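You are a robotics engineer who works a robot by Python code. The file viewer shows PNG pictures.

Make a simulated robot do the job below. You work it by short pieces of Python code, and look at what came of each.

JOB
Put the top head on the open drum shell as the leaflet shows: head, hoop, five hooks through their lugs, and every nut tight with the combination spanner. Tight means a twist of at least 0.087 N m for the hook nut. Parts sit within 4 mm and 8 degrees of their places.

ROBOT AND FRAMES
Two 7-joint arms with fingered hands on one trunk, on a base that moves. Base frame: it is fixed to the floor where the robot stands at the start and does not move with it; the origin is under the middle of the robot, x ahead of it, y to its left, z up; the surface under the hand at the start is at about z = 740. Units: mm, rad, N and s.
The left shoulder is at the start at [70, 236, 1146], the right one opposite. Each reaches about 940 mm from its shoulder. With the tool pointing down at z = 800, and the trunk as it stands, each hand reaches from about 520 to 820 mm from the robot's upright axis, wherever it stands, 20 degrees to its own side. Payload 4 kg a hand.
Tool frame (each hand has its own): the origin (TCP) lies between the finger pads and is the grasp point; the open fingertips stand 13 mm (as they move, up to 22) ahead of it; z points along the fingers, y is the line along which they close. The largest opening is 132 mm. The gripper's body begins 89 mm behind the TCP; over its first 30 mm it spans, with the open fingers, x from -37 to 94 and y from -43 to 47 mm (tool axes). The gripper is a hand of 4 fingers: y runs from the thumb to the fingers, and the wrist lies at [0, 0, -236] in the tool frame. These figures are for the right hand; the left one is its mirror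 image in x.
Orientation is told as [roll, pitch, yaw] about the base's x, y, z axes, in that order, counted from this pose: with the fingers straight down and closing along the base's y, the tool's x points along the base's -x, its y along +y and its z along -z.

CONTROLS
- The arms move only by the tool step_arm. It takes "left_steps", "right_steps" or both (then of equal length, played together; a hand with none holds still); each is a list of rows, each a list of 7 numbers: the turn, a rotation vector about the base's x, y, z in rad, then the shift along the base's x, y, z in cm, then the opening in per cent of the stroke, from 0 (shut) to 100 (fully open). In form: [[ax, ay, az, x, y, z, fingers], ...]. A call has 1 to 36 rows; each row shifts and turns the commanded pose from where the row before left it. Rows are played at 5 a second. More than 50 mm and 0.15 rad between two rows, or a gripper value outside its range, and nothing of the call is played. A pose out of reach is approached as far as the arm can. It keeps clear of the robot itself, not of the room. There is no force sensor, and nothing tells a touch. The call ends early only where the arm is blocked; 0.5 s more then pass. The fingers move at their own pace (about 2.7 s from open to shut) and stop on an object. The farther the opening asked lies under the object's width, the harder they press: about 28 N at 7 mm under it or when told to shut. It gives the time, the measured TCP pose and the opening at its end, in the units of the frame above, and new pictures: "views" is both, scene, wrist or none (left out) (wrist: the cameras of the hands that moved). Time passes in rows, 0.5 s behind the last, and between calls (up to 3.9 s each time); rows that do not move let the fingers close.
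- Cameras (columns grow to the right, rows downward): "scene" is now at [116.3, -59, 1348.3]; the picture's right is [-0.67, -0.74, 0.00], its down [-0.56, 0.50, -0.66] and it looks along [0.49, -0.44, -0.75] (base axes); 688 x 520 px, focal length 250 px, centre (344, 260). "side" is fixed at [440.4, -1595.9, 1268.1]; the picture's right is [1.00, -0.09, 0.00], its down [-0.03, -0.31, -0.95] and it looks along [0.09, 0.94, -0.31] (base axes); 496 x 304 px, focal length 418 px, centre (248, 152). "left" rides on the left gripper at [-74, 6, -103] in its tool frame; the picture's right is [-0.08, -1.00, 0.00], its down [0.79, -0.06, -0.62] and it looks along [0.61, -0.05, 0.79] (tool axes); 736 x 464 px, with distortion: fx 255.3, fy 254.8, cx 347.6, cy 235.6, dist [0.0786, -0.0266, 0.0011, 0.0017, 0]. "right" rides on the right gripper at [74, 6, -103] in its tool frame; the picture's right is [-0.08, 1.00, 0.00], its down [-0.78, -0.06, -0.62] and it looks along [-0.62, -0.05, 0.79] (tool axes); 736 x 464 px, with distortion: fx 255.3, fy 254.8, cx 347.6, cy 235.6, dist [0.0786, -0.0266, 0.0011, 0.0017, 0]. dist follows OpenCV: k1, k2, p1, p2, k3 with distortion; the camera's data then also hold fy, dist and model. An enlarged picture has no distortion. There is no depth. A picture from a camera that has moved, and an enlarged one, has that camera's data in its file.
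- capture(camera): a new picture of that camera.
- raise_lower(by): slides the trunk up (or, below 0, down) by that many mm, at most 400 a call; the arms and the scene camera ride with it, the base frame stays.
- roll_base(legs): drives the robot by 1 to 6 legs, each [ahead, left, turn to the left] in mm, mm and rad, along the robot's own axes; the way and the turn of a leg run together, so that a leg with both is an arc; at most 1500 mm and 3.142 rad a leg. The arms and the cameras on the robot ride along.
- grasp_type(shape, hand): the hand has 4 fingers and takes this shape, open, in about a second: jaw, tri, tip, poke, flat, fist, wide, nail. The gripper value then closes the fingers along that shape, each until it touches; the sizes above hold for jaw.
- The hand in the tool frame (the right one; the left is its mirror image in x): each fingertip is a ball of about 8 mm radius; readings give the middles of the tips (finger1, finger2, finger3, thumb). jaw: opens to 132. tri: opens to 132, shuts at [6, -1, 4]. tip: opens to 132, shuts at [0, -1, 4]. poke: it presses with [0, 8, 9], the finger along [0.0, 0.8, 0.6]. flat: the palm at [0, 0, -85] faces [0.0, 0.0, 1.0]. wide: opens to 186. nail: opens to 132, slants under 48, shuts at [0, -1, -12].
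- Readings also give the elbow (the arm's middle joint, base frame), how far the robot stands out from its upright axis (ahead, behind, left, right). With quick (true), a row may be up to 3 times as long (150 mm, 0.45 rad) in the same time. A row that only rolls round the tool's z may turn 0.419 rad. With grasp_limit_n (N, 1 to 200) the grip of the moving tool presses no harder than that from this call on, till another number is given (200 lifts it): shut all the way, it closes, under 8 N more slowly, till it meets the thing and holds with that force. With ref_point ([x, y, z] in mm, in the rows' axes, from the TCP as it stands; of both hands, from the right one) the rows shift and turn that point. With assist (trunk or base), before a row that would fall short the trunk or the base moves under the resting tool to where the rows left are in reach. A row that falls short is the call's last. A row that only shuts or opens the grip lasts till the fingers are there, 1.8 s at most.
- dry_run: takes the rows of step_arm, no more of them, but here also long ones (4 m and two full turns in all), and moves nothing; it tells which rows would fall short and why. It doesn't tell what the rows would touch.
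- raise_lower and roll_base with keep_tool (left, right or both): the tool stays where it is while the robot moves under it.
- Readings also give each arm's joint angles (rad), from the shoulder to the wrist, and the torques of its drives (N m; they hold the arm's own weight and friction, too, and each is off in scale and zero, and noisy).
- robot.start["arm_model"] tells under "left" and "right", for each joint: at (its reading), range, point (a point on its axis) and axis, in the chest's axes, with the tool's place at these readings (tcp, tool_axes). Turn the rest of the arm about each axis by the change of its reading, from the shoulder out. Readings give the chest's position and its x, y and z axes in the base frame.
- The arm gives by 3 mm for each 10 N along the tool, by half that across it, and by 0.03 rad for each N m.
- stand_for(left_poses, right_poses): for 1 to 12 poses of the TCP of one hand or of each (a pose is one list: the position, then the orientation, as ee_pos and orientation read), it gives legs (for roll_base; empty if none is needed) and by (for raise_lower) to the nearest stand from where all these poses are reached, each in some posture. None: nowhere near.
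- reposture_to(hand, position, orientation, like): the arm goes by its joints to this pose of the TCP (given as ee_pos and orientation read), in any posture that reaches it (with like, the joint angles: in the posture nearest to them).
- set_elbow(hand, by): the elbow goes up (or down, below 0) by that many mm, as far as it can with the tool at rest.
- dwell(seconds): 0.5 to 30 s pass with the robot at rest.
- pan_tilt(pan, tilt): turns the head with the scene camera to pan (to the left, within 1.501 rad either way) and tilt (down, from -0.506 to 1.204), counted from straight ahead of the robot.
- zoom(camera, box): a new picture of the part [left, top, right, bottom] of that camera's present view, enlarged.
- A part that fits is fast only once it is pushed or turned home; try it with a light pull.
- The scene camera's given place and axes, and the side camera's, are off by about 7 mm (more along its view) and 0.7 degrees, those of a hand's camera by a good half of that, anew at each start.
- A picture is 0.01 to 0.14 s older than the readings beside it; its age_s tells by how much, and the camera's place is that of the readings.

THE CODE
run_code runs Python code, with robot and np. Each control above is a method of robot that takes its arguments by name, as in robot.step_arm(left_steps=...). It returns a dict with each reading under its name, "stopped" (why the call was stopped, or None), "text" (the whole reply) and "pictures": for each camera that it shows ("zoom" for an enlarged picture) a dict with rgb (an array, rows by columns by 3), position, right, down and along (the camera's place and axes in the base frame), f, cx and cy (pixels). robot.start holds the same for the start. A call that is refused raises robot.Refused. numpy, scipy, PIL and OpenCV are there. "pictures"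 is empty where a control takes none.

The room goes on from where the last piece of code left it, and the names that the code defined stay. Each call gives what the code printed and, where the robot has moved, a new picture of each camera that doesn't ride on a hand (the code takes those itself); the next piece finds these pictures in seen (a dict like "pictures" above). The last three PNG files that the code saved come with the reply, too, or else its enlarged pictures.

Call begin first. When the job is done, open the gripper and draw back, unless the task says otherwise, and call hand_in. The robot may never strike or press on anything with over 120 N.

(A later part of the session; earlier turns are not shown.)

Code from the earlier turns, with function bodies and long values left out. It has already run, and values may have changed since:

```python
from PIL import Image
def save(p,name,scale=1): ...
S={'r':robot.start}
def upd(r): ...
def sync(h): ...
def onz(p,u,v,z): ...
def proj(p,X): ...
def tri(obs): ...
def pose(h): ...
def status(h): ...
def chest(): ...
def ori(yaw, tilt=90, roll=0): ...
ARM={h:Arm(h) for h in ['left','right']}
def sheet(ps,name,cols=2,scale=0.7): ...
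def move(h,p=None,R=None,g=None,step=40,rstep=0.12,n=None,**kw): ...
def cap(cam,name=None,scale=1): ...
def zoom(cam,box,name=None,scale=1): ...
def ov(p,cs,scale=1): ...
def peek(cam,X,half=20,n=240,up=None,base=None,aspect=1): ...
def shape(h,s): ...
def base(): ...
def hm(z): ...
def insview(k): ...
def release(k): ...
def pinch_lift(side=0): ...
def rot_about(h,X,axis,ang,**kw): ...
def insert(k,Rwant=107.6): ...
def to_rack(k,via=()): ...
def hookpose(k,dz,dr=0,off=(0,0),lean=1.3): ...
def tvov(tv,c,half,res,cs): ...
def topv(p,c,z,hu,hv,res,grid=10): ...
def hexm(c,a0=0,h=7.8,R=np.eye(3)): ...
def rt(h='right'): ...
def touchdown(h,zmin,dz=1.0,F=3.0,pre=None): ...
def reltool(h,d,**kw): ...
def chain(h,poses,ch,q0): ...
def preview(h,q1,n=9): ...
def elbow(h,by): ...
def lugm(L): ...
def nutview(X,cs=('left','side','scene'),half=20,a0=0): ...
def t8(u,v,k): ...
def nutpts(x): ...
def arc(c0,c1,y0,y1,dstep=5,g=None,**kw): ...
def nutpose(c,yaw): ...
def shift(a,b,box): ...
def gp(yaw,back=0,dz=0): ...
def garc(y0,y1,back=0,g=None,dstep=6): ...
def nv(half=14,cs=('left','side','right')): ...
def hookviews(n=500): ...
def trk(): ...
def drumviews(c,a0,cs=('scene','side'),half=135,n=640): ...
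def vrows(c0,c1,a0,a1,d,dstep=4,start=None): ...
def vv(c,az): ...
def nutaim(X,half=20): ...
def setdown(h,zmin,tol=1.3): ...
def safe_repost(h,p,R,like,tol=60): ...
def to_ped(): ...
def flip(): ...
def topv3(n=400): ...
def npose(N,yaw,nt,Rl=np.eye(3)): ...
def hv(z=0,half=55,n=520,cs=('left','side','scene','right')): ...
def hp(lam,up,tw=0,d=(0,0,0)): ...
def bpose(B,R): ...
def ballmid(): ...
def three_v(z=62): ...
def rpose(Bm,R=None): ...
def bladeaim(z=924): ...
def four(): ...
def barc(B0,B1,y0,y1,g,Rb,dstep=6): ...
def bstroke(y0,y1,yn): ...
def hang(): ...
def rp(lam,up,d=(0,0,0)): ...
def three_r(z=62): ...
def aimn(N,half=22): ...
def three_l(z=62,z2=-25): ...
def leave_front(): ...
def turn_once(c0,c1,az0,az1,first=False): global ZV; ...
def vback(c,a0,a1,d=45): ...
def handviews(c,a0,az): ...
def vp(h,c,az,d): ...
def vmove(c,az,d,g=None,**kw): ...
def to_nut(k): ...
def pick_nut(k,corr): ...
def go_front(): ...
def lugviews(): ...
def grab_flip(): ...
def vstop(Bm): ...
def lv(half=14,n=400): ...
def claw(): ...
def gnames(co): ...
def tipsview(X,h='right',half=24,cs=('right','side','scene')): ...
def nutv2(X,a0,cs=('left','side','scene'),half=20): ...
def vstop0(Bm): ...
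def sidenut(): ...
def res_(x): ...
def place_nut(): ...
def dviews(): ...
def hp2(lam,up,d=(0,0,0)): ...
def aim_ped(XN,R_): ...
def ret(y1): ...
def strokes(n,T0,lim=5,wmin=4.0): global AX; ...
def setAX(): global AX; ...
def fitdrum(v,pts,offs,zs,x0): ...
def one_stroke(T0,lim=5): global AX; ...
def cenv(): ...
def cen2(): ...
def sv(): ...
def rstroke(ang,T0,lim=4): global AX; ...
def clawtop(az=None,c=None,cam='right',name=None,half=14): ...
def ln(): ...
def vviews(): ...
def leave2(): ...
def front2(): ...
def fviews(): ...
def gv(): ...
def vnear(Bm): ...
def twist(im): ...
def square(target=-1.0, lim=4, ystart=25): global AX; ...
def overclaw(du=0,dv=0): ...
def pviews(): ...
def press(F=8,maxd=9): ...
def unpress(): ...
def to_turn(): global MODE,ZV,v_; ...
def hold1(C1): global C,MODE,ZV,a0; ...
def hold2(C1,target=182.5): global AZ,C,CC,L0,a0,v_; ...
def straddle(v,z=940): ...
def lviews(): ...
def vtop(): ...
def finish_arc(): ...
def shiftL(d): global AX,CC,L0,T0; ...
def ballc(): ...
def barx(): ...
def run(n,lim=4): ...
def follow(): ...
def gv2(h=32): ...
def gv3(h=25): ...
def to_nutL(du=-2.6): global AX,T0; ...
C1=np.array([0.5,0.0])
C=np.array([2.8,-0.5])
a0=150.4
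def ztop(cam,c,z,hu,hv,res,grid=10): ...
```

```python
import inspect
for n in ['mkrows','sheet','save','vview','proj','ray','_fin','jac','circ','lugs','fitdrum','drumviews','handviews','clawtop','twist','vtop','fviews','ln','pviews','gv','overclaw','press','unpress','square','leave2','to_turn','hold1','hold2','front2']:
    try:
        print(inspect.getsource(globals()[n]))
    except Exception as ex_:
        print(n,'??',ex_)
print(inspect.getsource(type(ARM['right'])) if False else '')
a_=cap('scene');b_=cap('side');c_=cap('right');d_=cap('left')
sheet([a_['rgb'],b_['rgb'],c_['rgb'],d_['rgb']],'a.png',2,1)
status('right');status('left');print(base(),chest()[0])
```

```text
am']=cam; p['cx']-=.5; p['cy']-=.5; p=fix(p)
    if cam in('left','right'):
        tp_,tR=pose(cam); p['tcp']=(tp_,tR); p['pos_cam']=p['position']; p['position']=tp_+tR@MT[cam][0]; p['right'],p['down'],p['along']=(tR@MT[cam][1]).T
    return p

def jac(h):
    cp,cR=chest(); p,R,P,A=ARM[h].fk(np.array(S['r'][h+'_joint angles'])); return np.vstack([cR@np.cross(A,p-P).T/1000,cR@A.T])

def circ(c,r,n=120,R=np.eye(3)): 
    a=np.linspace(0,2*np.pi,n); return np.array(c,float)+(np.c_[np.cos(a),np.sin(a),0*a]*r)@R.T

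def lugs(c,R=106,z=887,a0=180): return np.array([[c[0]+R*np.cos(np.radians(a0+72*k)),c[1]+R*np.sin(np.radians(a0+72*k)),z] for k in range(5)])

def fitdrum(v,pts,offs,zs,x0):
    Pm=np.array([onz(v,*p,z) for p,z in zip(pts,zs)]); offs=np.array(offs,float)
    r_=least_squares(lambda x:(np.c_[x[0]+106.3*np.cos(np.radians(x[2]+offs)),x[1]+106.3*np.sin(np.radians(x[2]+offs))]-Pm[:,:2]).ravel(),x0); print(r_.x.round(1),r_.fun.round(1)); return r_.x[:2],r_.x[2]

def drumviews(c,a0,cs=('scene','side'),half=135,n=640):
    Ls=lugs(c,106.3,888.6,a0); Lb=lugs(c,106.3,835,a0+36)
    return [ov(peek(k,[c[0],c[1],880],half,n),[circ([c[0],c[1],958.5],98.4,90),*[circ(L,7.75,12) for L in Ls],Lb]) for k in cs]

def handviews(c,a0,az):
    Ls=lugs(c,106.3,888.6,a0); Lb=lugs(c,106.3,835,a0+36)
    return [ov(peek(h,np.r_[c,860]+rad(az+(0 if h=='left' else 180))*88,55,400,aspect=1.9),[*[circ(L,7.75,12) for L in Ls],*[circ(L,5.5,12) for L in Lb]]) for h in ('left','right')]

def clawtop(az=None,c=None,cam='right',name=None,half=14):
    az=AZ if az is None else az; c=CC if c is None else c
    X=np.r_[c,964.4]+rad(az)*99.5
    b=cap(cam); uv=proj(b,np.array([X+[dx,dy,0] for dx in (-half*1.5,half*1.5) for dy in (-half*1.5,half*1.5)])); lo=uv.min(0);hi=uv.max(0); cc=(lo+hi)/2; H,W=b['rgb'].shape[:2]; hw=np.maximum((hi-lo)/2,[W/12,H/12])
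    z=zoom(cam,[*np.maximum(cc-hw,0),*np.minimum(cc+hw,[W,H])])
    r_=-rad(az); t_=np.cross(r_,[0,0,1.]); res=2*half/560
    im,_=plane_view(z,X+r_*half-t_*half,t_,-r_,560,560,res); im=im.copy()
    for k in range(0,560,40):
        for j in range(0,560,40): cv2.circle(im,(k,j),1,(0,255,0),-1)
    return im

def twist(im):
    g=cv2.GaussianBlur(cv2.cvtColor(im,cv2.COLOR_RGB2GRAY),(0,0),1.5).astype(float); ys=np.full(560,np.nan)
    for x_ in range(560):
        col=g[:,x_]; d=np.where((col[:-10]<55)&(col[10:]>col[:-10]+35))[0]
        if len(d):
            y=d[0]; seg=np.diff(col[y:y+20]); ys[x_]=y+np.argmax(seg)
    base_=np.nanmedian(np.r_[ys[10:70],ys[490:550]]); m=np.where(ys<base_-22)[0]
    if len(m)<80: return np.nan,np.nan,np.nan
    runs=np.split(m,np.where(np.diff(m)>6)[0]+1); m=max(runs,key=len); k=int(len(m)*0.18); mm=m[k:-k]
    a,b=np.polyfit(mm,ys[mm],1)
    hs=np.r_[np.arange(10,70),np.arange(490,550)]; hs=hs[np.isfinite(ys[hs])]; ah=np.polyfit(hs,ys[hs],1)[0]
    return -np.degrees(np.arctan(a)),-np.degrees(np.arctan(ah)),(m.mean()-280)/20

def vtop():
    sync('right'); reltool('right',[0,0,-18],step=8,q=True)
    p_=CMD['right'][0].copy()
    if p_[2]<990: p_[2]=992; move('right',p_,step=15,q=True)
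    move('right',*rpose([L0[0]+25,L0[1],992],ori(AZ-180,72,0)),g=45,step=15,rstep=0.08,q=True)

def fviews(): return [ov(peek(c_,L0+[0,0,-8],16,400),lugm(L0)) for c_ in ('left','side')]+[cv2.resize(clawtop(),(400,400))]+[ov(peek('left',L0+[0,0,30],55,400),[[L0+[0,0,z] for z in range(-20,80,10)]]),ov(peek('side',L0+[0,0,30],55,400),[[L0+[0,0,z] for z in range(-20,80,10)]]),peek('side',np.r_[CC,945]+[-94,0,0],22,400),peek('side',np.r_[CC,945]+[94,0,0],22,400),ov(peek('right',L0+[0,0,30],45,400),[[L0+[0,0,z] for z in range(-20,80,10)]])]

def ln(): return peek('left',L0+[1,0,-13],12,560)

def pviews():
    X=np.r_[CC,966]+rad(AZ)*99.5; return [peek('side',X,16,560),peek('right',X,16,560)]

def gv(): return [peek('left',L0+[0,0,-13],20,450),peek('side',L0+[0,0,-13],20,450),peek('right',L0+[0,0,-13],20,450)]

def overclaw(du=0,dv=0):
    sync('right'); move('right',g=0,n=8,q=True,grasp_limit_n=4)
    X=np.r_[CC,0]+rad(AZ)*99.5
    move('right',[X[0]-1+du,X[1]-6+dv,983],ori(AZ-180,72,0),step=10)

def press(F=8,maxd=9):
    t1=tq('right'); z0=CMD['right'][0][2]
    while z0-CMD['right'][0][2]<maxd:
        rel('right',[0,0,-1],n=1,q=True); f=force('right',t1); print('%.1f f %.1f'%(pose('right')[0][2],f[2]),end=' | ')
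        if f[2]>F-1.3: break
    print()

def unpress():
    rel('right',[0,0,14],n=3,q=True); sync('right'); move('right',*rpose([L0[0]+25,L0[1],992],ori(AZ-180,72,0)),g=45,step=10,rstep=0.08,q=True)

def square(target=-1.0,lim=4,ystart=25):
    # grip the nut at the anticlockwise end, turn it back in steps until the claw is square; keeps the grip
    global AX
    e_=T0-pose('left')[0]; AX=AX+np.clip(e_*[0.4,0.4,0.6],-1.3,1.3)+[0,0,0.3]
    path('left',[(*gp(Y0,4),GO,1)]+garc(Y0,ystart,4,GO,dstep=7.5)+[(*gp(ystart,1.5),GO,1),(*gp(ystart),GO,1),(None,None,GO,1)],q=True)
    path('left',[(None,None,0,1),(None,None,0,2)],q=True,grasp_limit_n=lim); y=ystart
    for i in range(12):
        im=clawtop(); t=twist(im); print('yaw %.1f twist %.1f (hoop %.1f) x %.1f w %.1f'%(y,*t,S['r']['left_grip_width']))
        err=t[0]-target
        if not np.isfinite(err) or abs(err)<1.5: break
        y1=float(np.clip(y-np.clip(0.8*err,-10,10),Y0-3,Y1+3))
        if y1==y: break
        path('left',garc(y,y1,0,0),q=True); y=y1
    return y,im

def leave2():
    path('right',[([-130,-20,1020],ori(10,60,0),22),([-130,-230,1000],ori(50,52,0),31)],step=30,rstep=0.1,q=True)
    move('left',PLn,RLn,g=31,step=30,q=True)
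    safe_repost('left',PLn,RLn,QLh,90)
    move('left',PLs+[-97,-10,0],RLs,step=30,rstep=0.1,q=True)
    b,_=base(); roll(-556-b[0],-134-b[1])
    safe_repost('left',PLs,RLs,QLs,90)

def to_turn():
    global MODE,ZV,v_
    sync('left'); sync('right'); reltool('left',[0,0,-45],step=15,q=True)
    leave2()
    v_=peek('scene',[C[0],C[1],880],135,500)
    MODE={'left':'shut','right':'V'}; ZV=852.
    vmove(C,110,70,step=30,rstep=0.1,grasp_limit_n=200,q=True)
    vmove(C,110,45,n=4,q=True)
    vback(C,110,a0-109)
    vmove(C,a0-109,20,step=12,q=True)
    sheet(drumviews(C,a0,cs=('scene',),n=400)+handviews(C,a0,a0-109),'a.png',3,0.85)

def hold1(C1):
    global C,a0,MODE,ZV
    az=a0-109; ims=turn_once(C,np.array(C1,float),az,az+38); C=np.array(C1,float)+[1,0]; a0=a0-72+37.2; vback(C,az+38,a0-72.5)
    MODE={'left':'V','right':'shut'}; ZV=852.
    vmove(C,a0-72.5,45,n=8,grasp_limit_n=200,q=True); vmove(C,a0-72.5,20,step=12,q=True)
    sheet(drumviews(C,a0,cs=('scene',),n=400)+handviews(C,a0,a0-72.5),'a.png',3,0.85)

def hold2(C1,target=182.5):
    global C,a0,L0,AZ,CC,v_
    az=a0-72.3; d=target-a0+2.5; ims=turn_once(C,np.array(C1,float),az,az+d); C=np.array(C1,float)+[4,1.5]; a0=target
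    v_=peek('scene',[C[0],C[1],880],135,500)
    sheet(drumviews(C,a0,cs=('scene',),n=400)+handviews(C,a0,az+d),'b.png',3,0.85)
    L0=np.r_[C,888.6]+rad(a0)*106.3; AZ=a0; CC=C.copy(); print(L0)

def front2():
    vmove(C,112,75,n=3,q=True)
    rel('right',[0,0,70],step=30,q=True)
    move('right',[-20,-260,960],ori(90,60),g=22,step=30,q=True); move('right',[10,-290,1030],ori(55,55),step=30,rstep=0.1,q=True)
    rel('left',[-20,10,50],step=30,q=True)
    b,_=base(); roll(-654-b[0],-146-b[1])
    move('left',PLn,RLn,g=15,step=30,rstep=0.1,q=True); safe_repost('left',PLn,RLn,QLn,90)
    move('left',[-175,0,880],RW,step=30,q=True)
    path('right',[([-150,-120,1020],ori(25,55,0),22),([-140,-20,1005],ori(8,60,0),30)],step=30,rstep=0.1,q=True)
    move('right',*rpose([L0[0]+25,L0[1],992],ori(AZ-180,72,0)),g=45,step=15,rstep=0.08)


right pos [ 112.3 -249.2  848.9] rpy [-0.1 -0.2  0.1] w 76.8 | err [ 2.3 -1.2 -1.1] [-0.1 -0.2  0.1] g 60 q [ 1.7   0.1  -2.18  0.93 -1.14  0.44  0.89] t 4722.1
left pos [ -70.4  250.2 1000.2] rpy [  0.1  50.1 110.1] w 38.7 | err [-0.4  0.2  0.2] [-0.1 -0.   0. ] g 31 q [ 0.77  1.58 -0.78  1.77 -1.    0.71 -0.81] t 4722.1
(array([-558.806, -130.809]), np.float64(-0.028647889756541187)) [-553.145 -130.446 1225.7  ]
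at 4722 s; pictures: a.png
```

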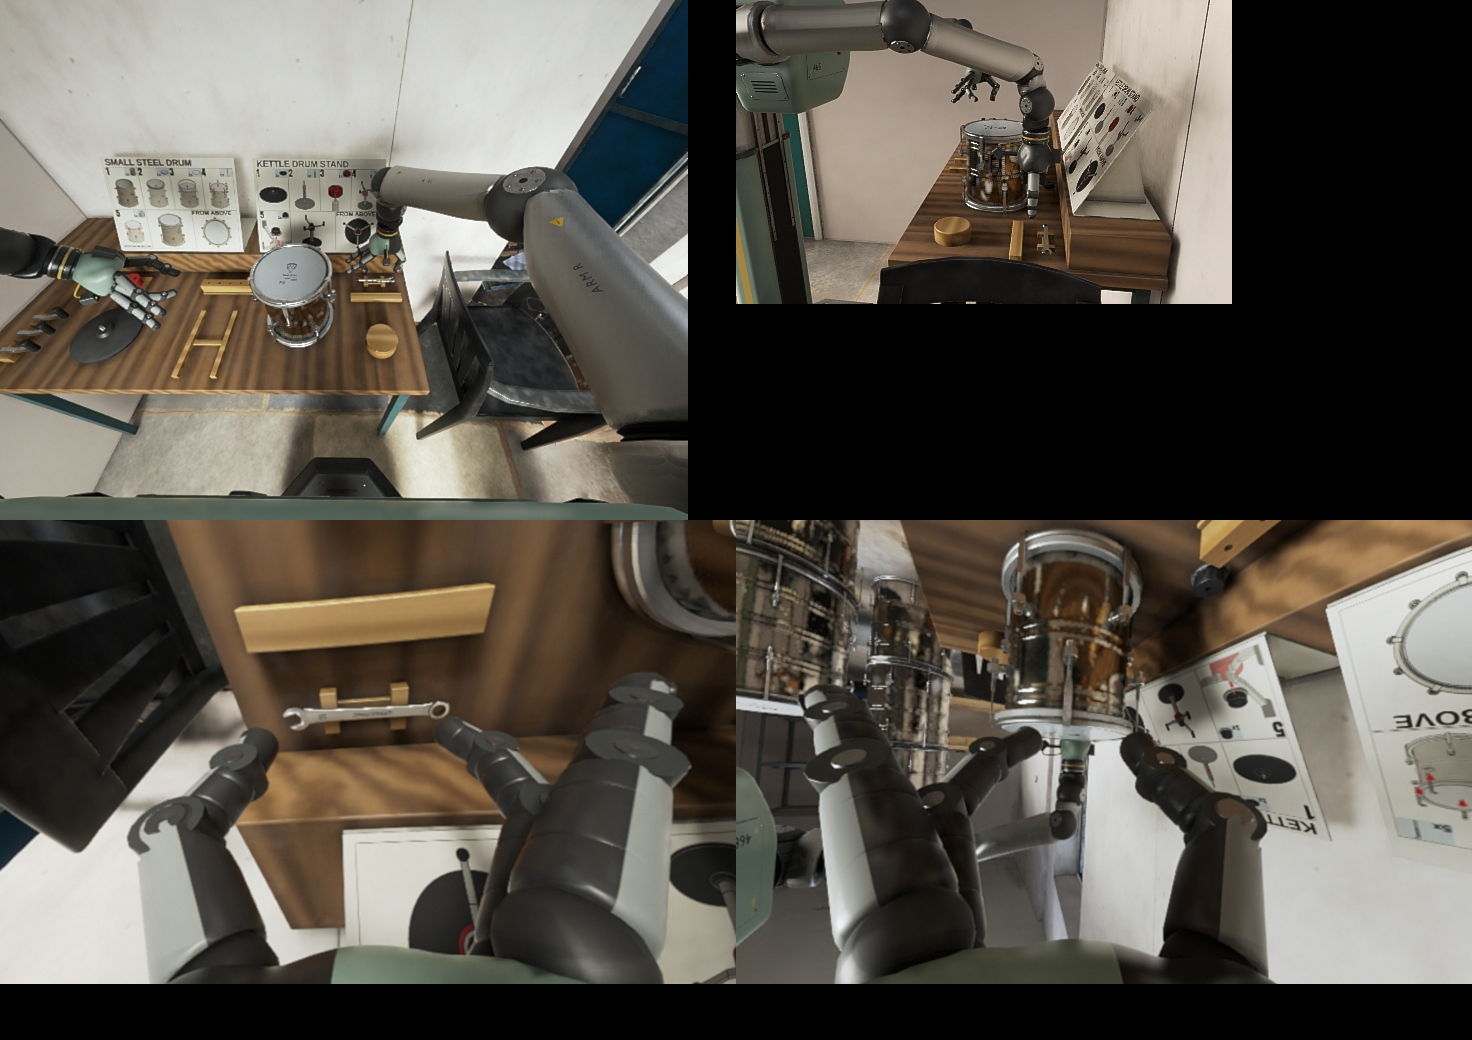

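```python
sync('right'); r_=shape('right','wide')
print([k for k in r_ if 'right' in k])
def tipsT(h):
    r=S['r']; ks_=[k for k in r if h in k and 'tip' in k]; return {k:r[k] for k in ks_}
print(tipsT('right'),r_['right_grip_width'])
for g_ in (85,75,68,60):
    move('right',g=g_,n=3,q=True); print(g_,tipsT('right'),S['r']['right_grip_width'])
move('right',g=82,n=3)
sheet([cap('right')['rgb'],peek('side',[130,-240,830],110,464)['rgb'],peek('scene',[130,-240,810],130,464)['rgb']],'a.png',3,1)
```

```text
['right_ee_pos', 'right_orientation', 'right_grip_width', 'right_shape', 'right_fingertips', 'right_joint angles', 'right_joint torques', 'right_elbow']
{'right_fingertips': [[22.4, 101.1, -10.7], [0.1, 99.3, -10.5], [-23.3, 103.3, -11.9], [0.4, -98.6, -13.4]]} 155.7
85 {'right_fingertips': [[22.6, 87.0, -3.1], [0.2, 86.2, -2.4], [-23.2, 86.0, -3.6], [0.5, -88.3, -5.0]]} 160.0
75 {'right_fingertips': [[23.6, 78.1, 2.8], [0.4, 77.4, 3.9], [-23.0, 76.7, 2.7], [0.0, -79.7, 1.5]]} 141.1
68 {'right_fingertips': [[22.7, 71.2, 5.5], [0.2, 70.7, 4.7], [-23.0, 70.1, 5.1], [-0.2, -72.5, 2.9]]} 126.1
60 {'right_fingertips': [[21.9, 63.1, 6.6], [0.2, 62.7, 6.1], [-23.0, 63.2, 4.8], [-0.2, -63.2, 3.8]]} 108.4
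right pos [ 110.7 -248.4  849.6] rpy [-0.3  0.1 -0.3] w 152.9 | err [-1.6  0.8  0.7] [-0.2  0.2 -0.4] g 82 q [ 1.69  0.1  -2.18  0.93 -1.14  0.44  0.89] t 4731.5
at 4732 s; pictures: scene, side
```

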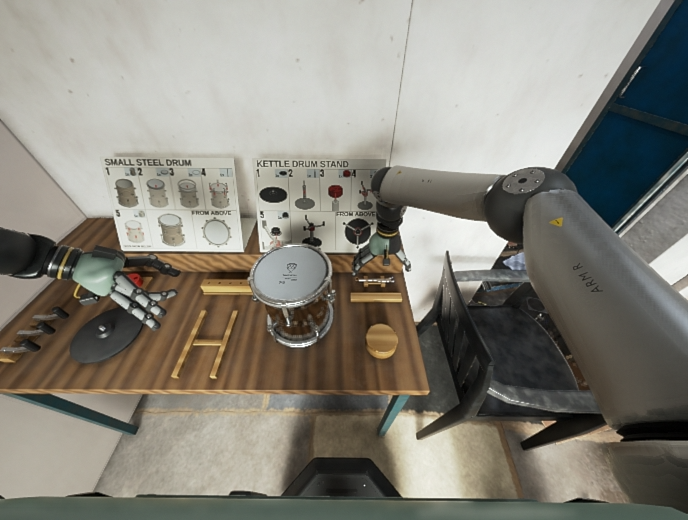

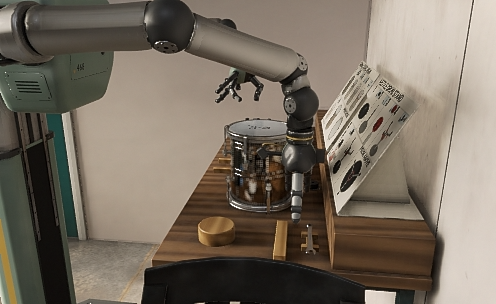

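```python
def ftips(h):
    p_,R_=pose(h); return p_+np.array(S['r'][h+'_fingertips'])@R_.T
sync('right'); move('right',[140,-240.6,830],ori(5.4,90,0),g=76,step=12)
print(ftips('right').round(1))
def spv():
    ft=ftips('right')
    return [ov(peek('side',[147,-260,790],55,500),[ft]),ov(peek('right',[147,-240,765],60,500,aspect=1.8),[ft])]
sheet(spv(),'a.png',2,1)
Image.fromarray(ztop('right',[147,-240],759,40,95,0.13)).save('b.png')
```

```text
right pos [ 142.1 -242.2  830. ] rpy [-0.1  0.1  5.6] w 139.8 | err [ 2.1 -1.6  0. ] [-0.1  0.1  0.2] g 76 q [ 1.6  -0.07 -2.33  0.59 -1.12  0.63  0.69] t 4733.5
[[ 111.8 -165.8  826.8]
 [ 134.9 -163.3  826.7]
 [ 157.5 -161.8  827.9]
 [ 149.1 -322.4  828.6]]
at 4734 s; pictures: scene, side, a.png, b.png
```

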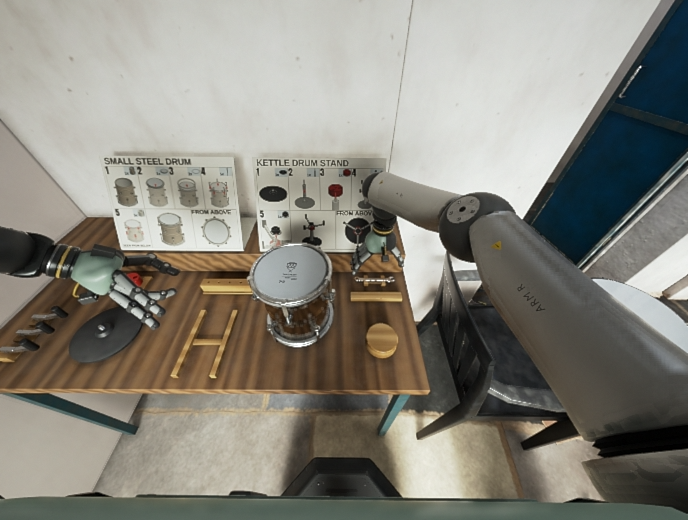

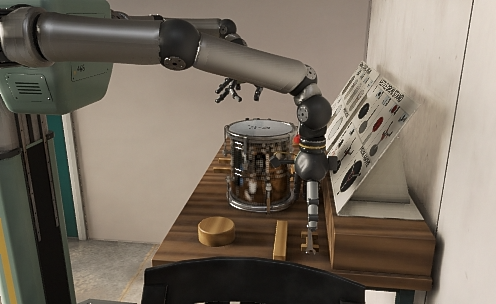

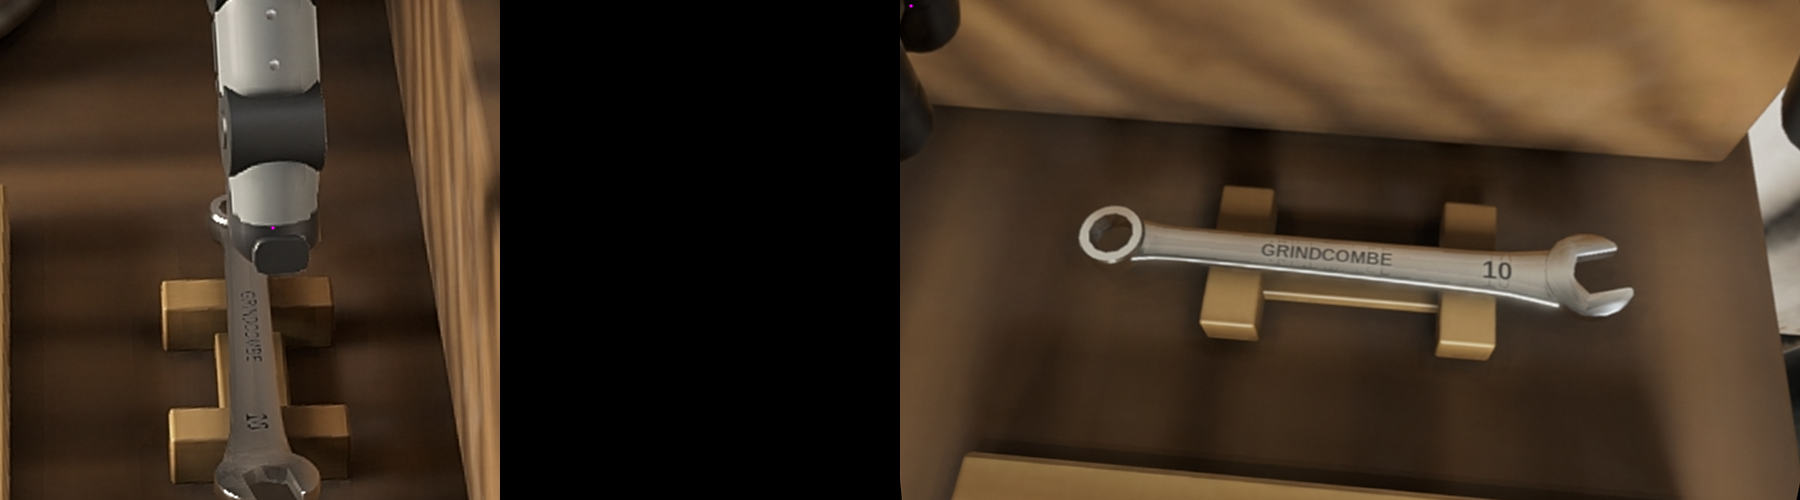

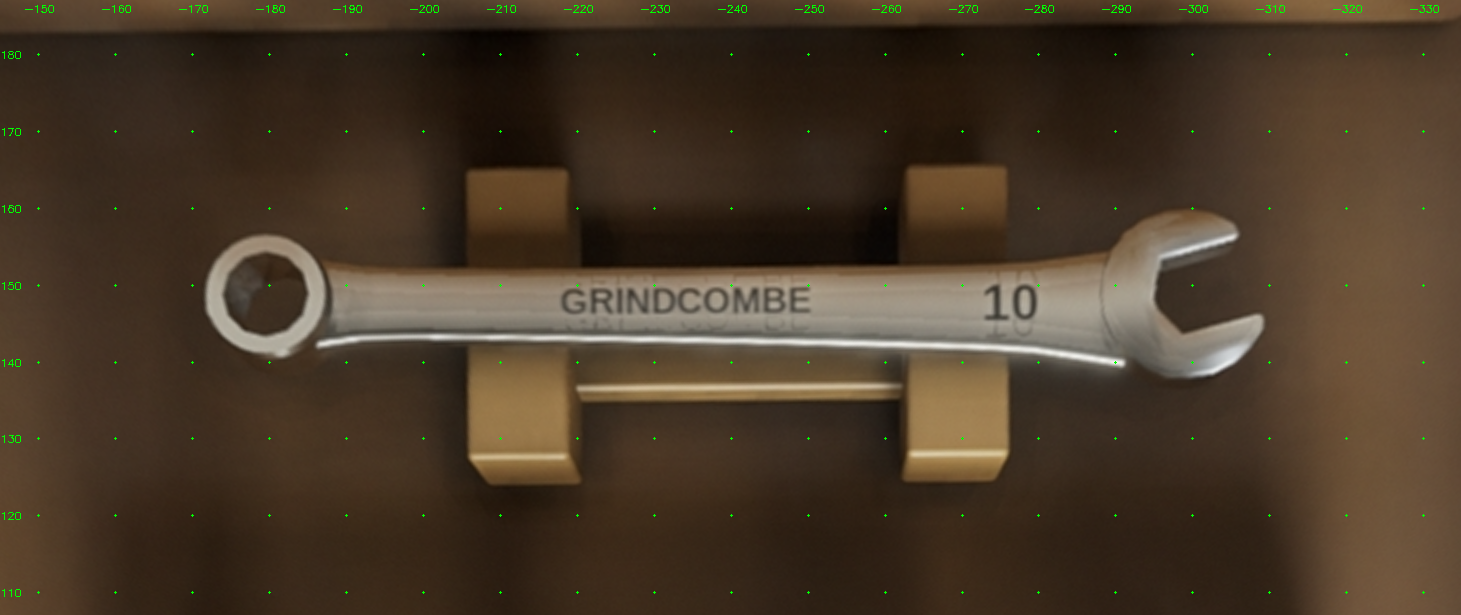

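```python
move('right',[141,-239.5,790],step=10)
print(ftips('right').round(1))
SP=np.array([[147,-180,761],[154.5,-305.3,760],[143.5,-308.6,760]])
ft=ftips('right')
vs_=ov(peek('side',[147,-290,768],30,600),[ft,SP]); vr_=ov(peek('right',[147,-310,770],30,600),[ft,SP]); vq_=ov(peek('right',[147,-172,770],30,600),[ft,SP])
sheet([vs_,vr_,vq_],'a.png',3,1)
Image.fromarray(ztop('right',[147,-240],759,40,95,0.13)).save('b.png')
```

```text
right pos [ 141.8 -239.8  789.6] rpy [0.1 0.2 5.6] w 139.8 | err [ 0.8 -0.3 -0.4] [0.  0.2 0.2] g 76 q [ 1.5  -0.13 -2.43  0.45 -1.04  0.7   0.71] t 4735.0
[[ 111.4 -163.5  786.6]
 [ 134.6 -160.9  786.5]
 [ 157.1 -159.4  787.6]
 [ 148.8 -320.   788. ]]
at 4735 s; pictures: scene, side, a.png, b.png
```

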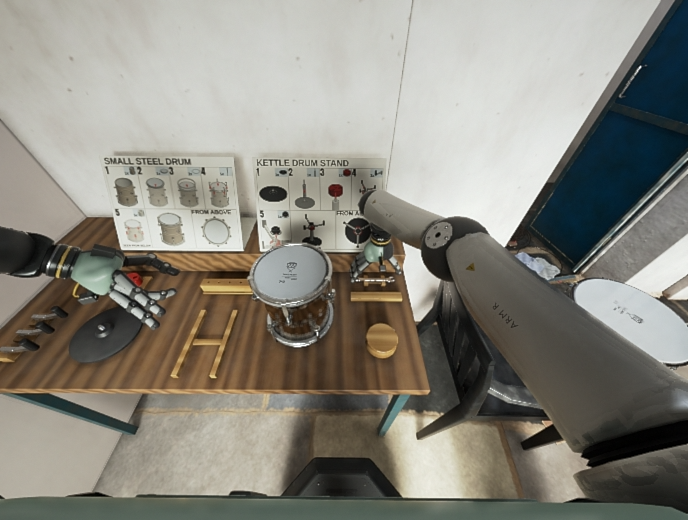

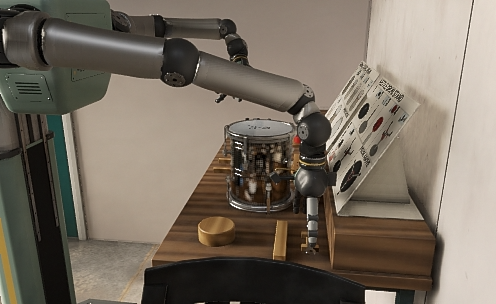

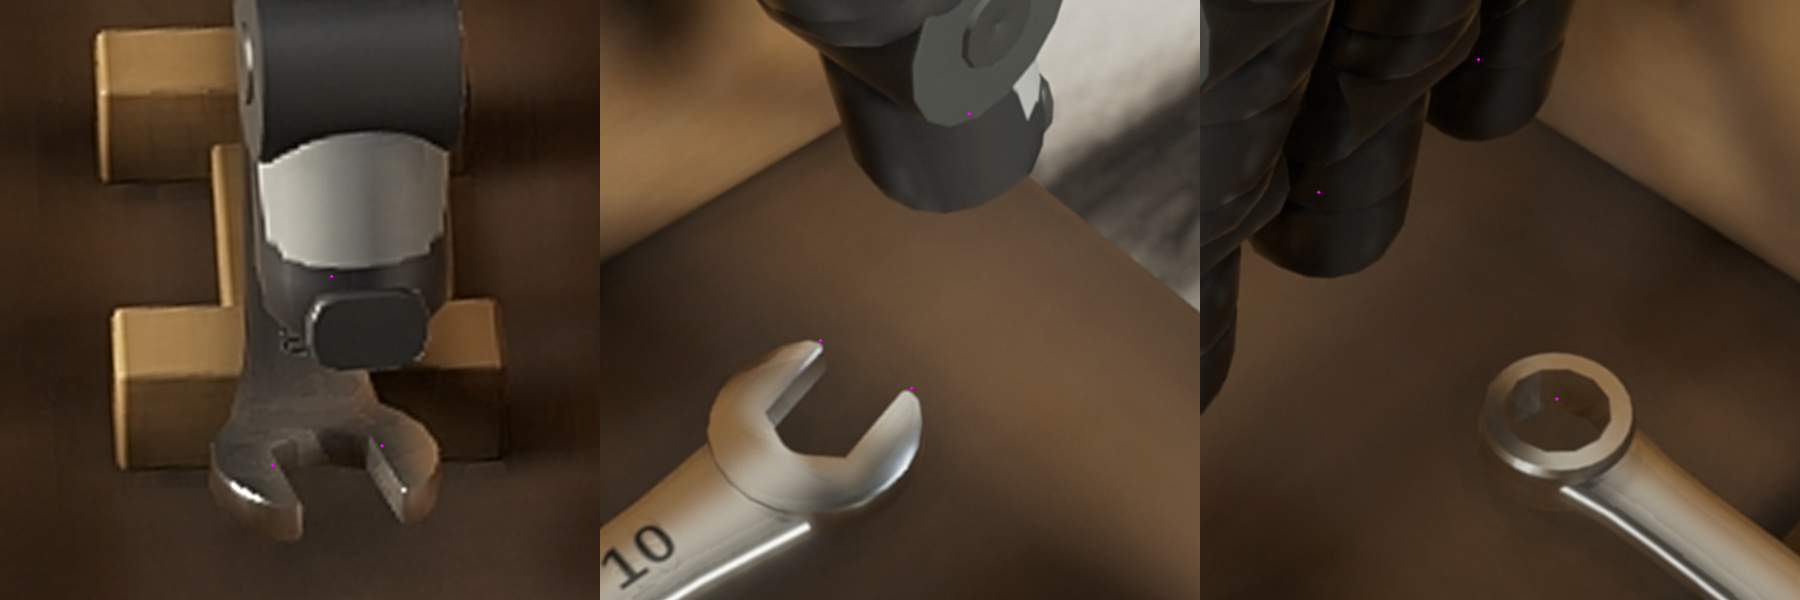

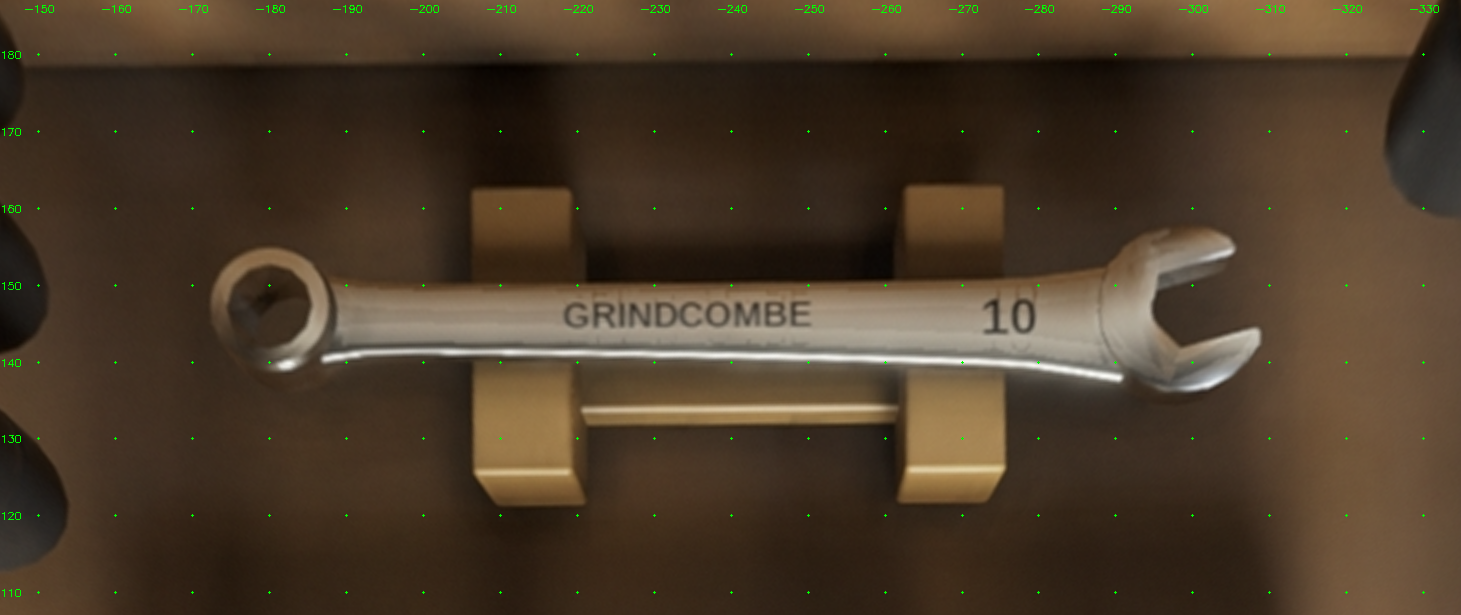

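```python
ps_=peek('side',[147,-290,768],30,600); pr_=peek('right',[147,-310,770],30,600)
for a_,b_ in [((405,490),(221,346)),((298,507),(309,392))]:
    for dx_ in (0,-21):
        print(dx_,tri([(ps_,a_[0]+dx_,a_[1]),(pr_,*b_)]))
for z_ in (753,755,757):
    pq_=peek('right',[147,-172,770],30,600); print(z_,onz(pq_,358,411,z_+2).round(1),onz(pr_,221,346,z_).round(1),onz(pr_,309,392,z_).round(1))
sheet([peek('side',[147,-290,752],16,800),peek('side',[147,-322,785],16,800)],'a.png',2,1)
```

```text
0 (array([ 156.698, -306.891,  755.673]), array([0.077, 0.077]))
-21 (array([ 155.379, -306.7  ,  756.133]), array([0.812, 0.812]))
0 (array([ 145.809, -310.105,  755.86 ]), array([0.224, 0.224]))
-21 (array([ 144.55 , -309.916,  756.281]), array([0.693, 0.693]))
753 [ 149.4 -178.2  755. ] [ 158.3 -308.1  753. ] [ 147.2 -311.5  753. ]
755 [ 148.3 -179.2  757. ] [ 157.  -307.2  755. ] [ 146.  -310.5  755. ]
757 [ 147.1 -180.2  759. ] [ 155.8 -306.3  757. ] [ 144.9 -309.6  757. ]
at 4735 s; pictures: a.png
```

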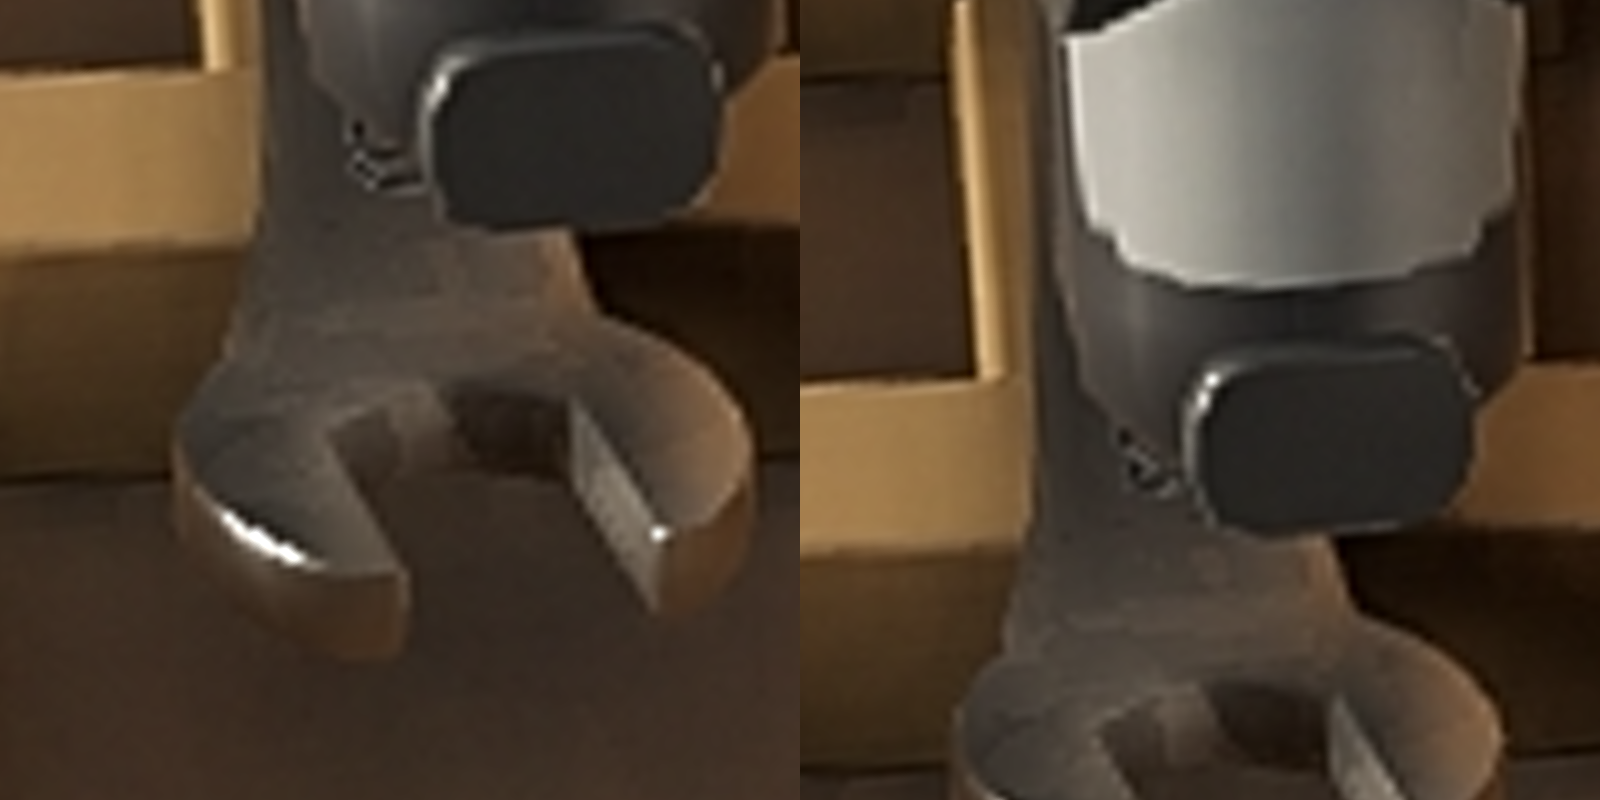

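```python
ps_=peek('side',[185,-330,790],70,700); pr_=peek('right',[190,-320,770],70,700)
sheet([ov(ps_,[[[u_,-345,739.5] for u_ in (175,195)],[[u_,-345,810] for u_ in (175,195)]]),ov(pr_,[[[u_,v_,739.5] for u_ in (175,195) for v_ in (-345,-320,-300)]])],'a.png',2,1)
c_=cap('right'); save(c_,'b.png',2)
```

```text
at 4735 s; pictures: a.png, b.png
```

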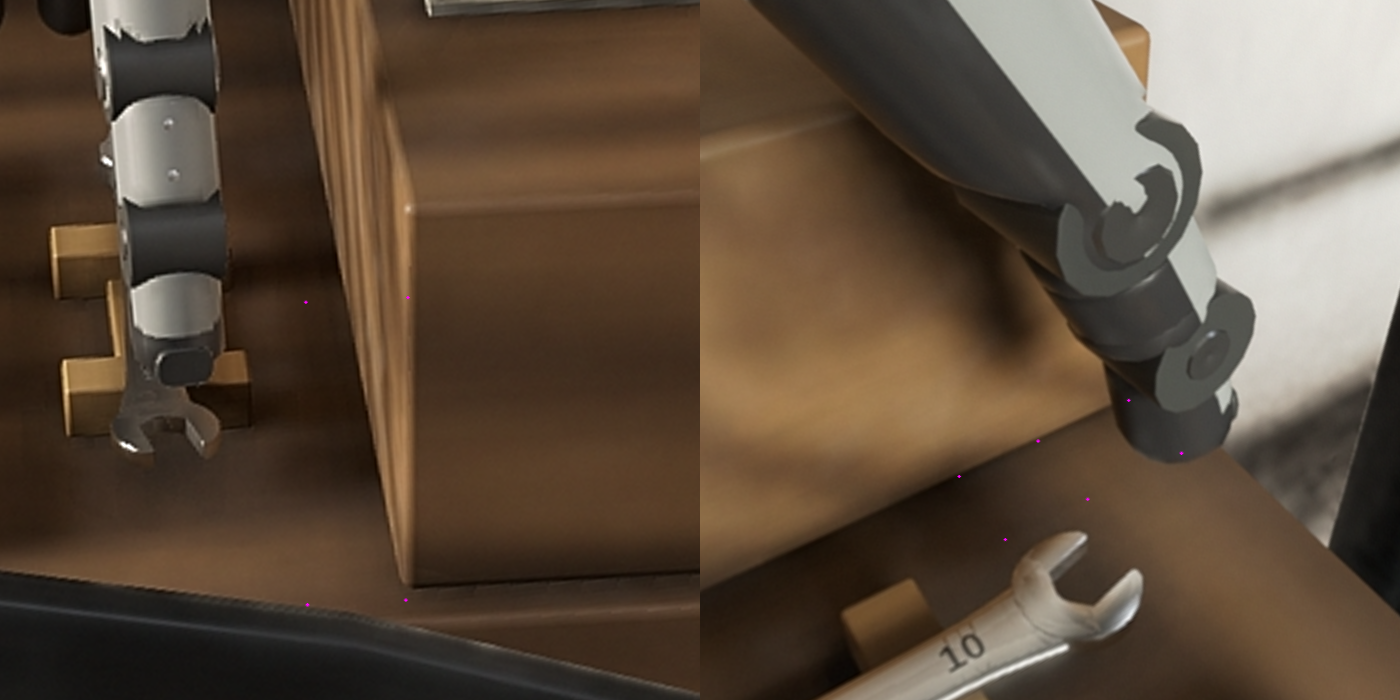

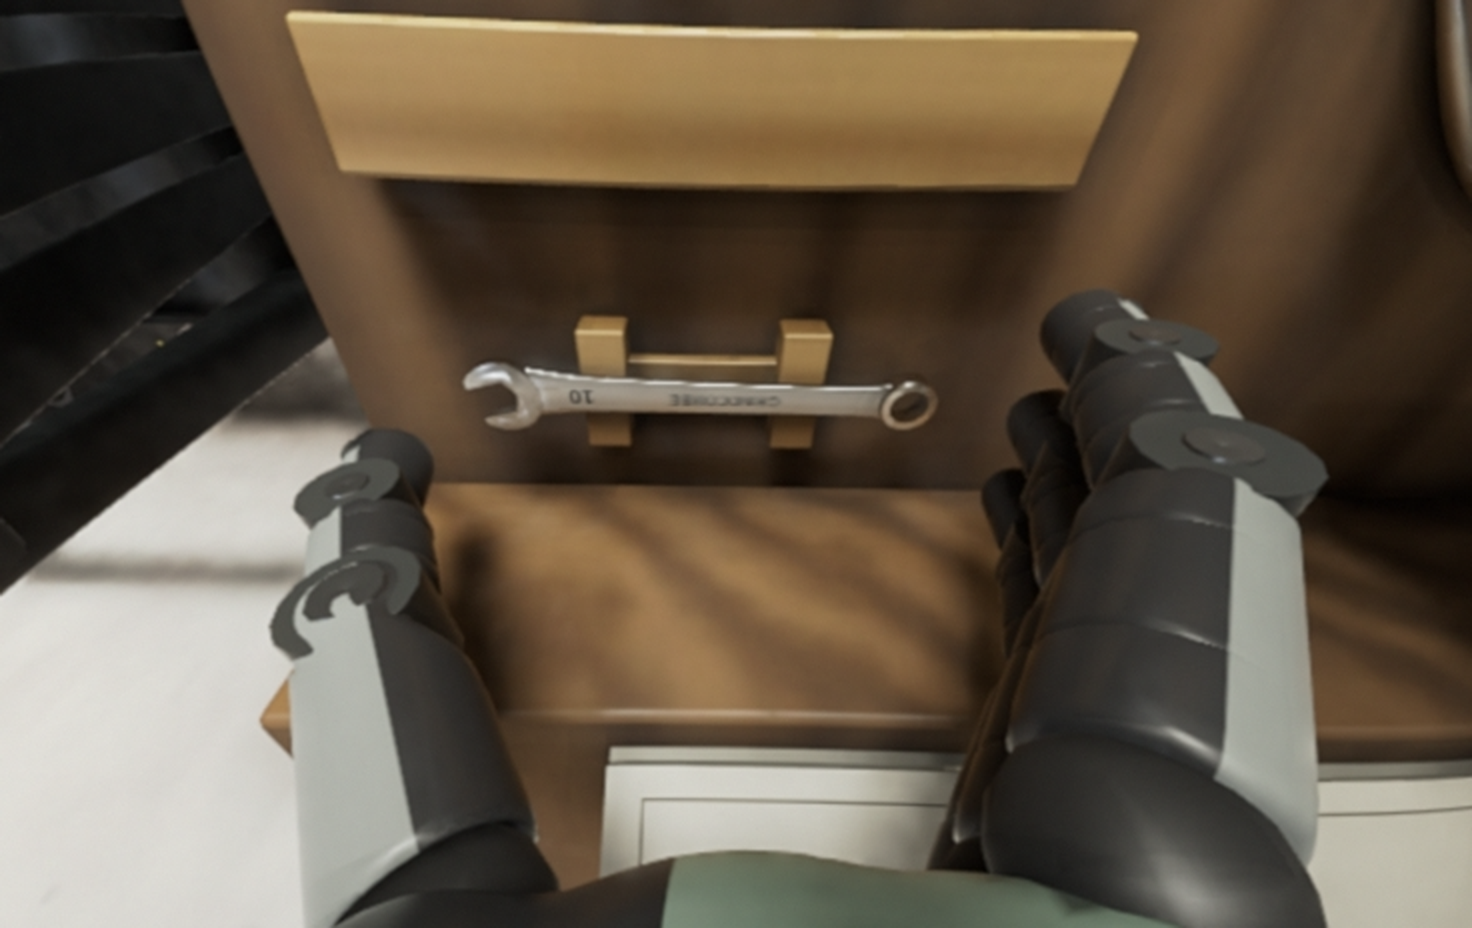

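```python
move('right',[143.8,-240.5,772],ori(6.0,90,0),step=8)
move('right',[143.8,-240.5,760],step=5)
SP=np.array([[148,-179.4,757],[156,-306.8,756],[145.2,-310,756]])
def spv():
    ft=ftips('right'); print(ft.round(1))
    sheet([ov(peek('side',[149,-305,757],22,600),[ft,SP]),ov(peek('right',[149,-312,757],24,600),[ft,SP]),ov(peek('right',[147,-172,757],28,600),[ft,SP])],'a.png',3,1)
spv()
```

```text
right pos [ 144.9 -240.3  771. ] rpy [ 0.  -0.1  6.2] w 139.8 | err [ 1.1  0.2 -1. ] [ 0.  -0.1  0.2] g 76 q [ 1.46 -0.16 -2.52  0.38 -0.97  0.77  0.75] t 4736.0
Traceback (most recent call last):
  File "code492", line 2, in <module>
    move('right',[143.8,-240.5,760],step=5)
    ~~~~^^^^^^^^^^^^^^^^^^^^^^^^^^^^^^^^^^^
  File "code15", line 26, in move
    return play({h:rows},{h:new},**kw)
  File "code15", line 13, in play
    raise Trouble('dry: '+d['text'][:500])
Trouble: dry: right hand would fall short: row 3 (row 3: joint 3 at its end (1 is at the shoulder); short by 5.0 mm and 0.0 rad; another posture of the arm reaches the last pose; with assist the robot looks for a place from which the rows are in reach)
right fingertips at the last pose, as now bent (base frame): [[664.0, -634.0, 757.0], [687.0, -637.0, 757.0], [710.0, -639.0, 758.0], [668.0, -795.0, 758.0]]
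at 4736 s; pictures: scene, side
```

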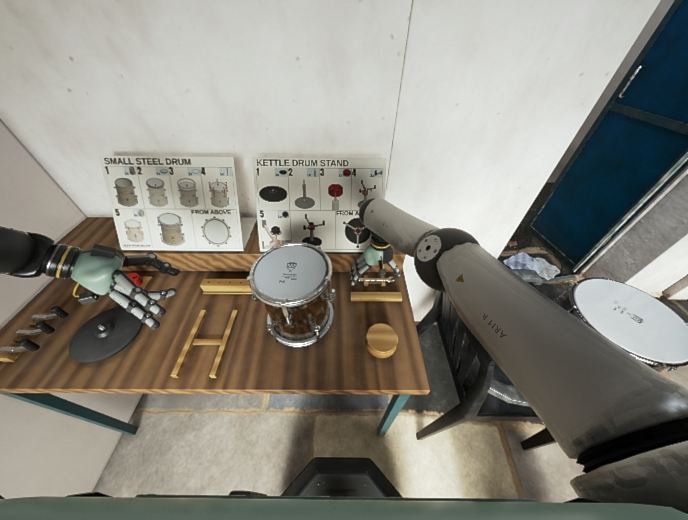

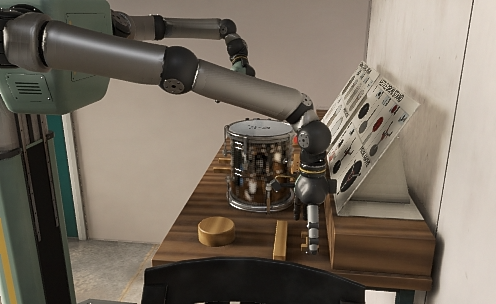

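```python
def trunk(by):
    r=upd(robot.raise_lower(by=float(by)))
    if r['stopped']: print('STOPPED',r['stopped'])
    for h in ['left','right']: sync(h); status(h)
    print('chest',chest()[0])
move('right',[143.8,-240.5,845],step=15)
trunk(-50)
move('right',[143.8,-240.5,772],ori(6.0,90,0),step=8)
move('right',[143.8,-240.5,762],step=5)
SP=np.array([[148,-179.4,757],[156,-306.8,756],[145.2,-310,756]])
def spv():
    ft=ftips('right'); print(ft.round(1))
    sheet([ov(peek('side',[149,-305,757],22,600),[ft,SP]),ov(peek('right',[149,-312,757],24,600),[ft,SP]),ov(peek('right',[147,-172,757],28,600),[ft,SP])],'a.png',3,1)
spv()
```

```text
right pos [ 145.5 -240.4  844.5] rpy [ 0.  -0.2  6.2] w 139.8 | err [ 1.7  0.1 -0.5] [ 0.  -0.2  0.2] g 76 q [ 1.6  -0.09 -2.3   0.52 -1.17  0.63  0.62] t 4737.5
left pos [-70.4 249.9 950.1] rpy [  0.1  50.1 110. ] w 38.7 | err [0. 0. 0.] [0. 0. 0.] g 31 q [ 0.72  1.58 -0.74  1.77 -0.99  0.71 -0.81] t 4738.7
right pos [ 144.5 -241.1  794.2] rpy [-0.  -0.2  6.2] w 139.8 | err [0. 0. 0.] [0. 0. 0.] g 76 q [ 1.6  -0.08 -2.3   0.54 -1.16  0.63  0.63] t 4738.7
chest [-553.212 -130.153 1176.5  ]
right pos [ 143.5 -238.3  773.2] rpy [ 0.1 -0.1  6.2] w 139.8 | err [-0.3  2.2  1.2] [ 0.1 -0.1  0.2] g 76 q [ 1.56 -0.1  -2.33  0.49 -1.13  0.64  0.64] t 4739.7
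right pos [ 144.3 -241.   761.1] rpy [ 0.  -0.2  6.2] w 139.8 | err [ 0.5 -0.5 -0.9] [ 0.  -0.2  0.2] g 76 q [ 1.53 -0.12 -2.36  0.46 -1.11  0.66  0.65] t 4740.6
[[ 113.3 -164.9  757.9]
 [ 136.4 -162.1  757.9]
 [ 159.  -160.5  759.2]
 [ 152.1 -321.1  759.6]]
at 4741 s; pictures: scene, side, a.png
```

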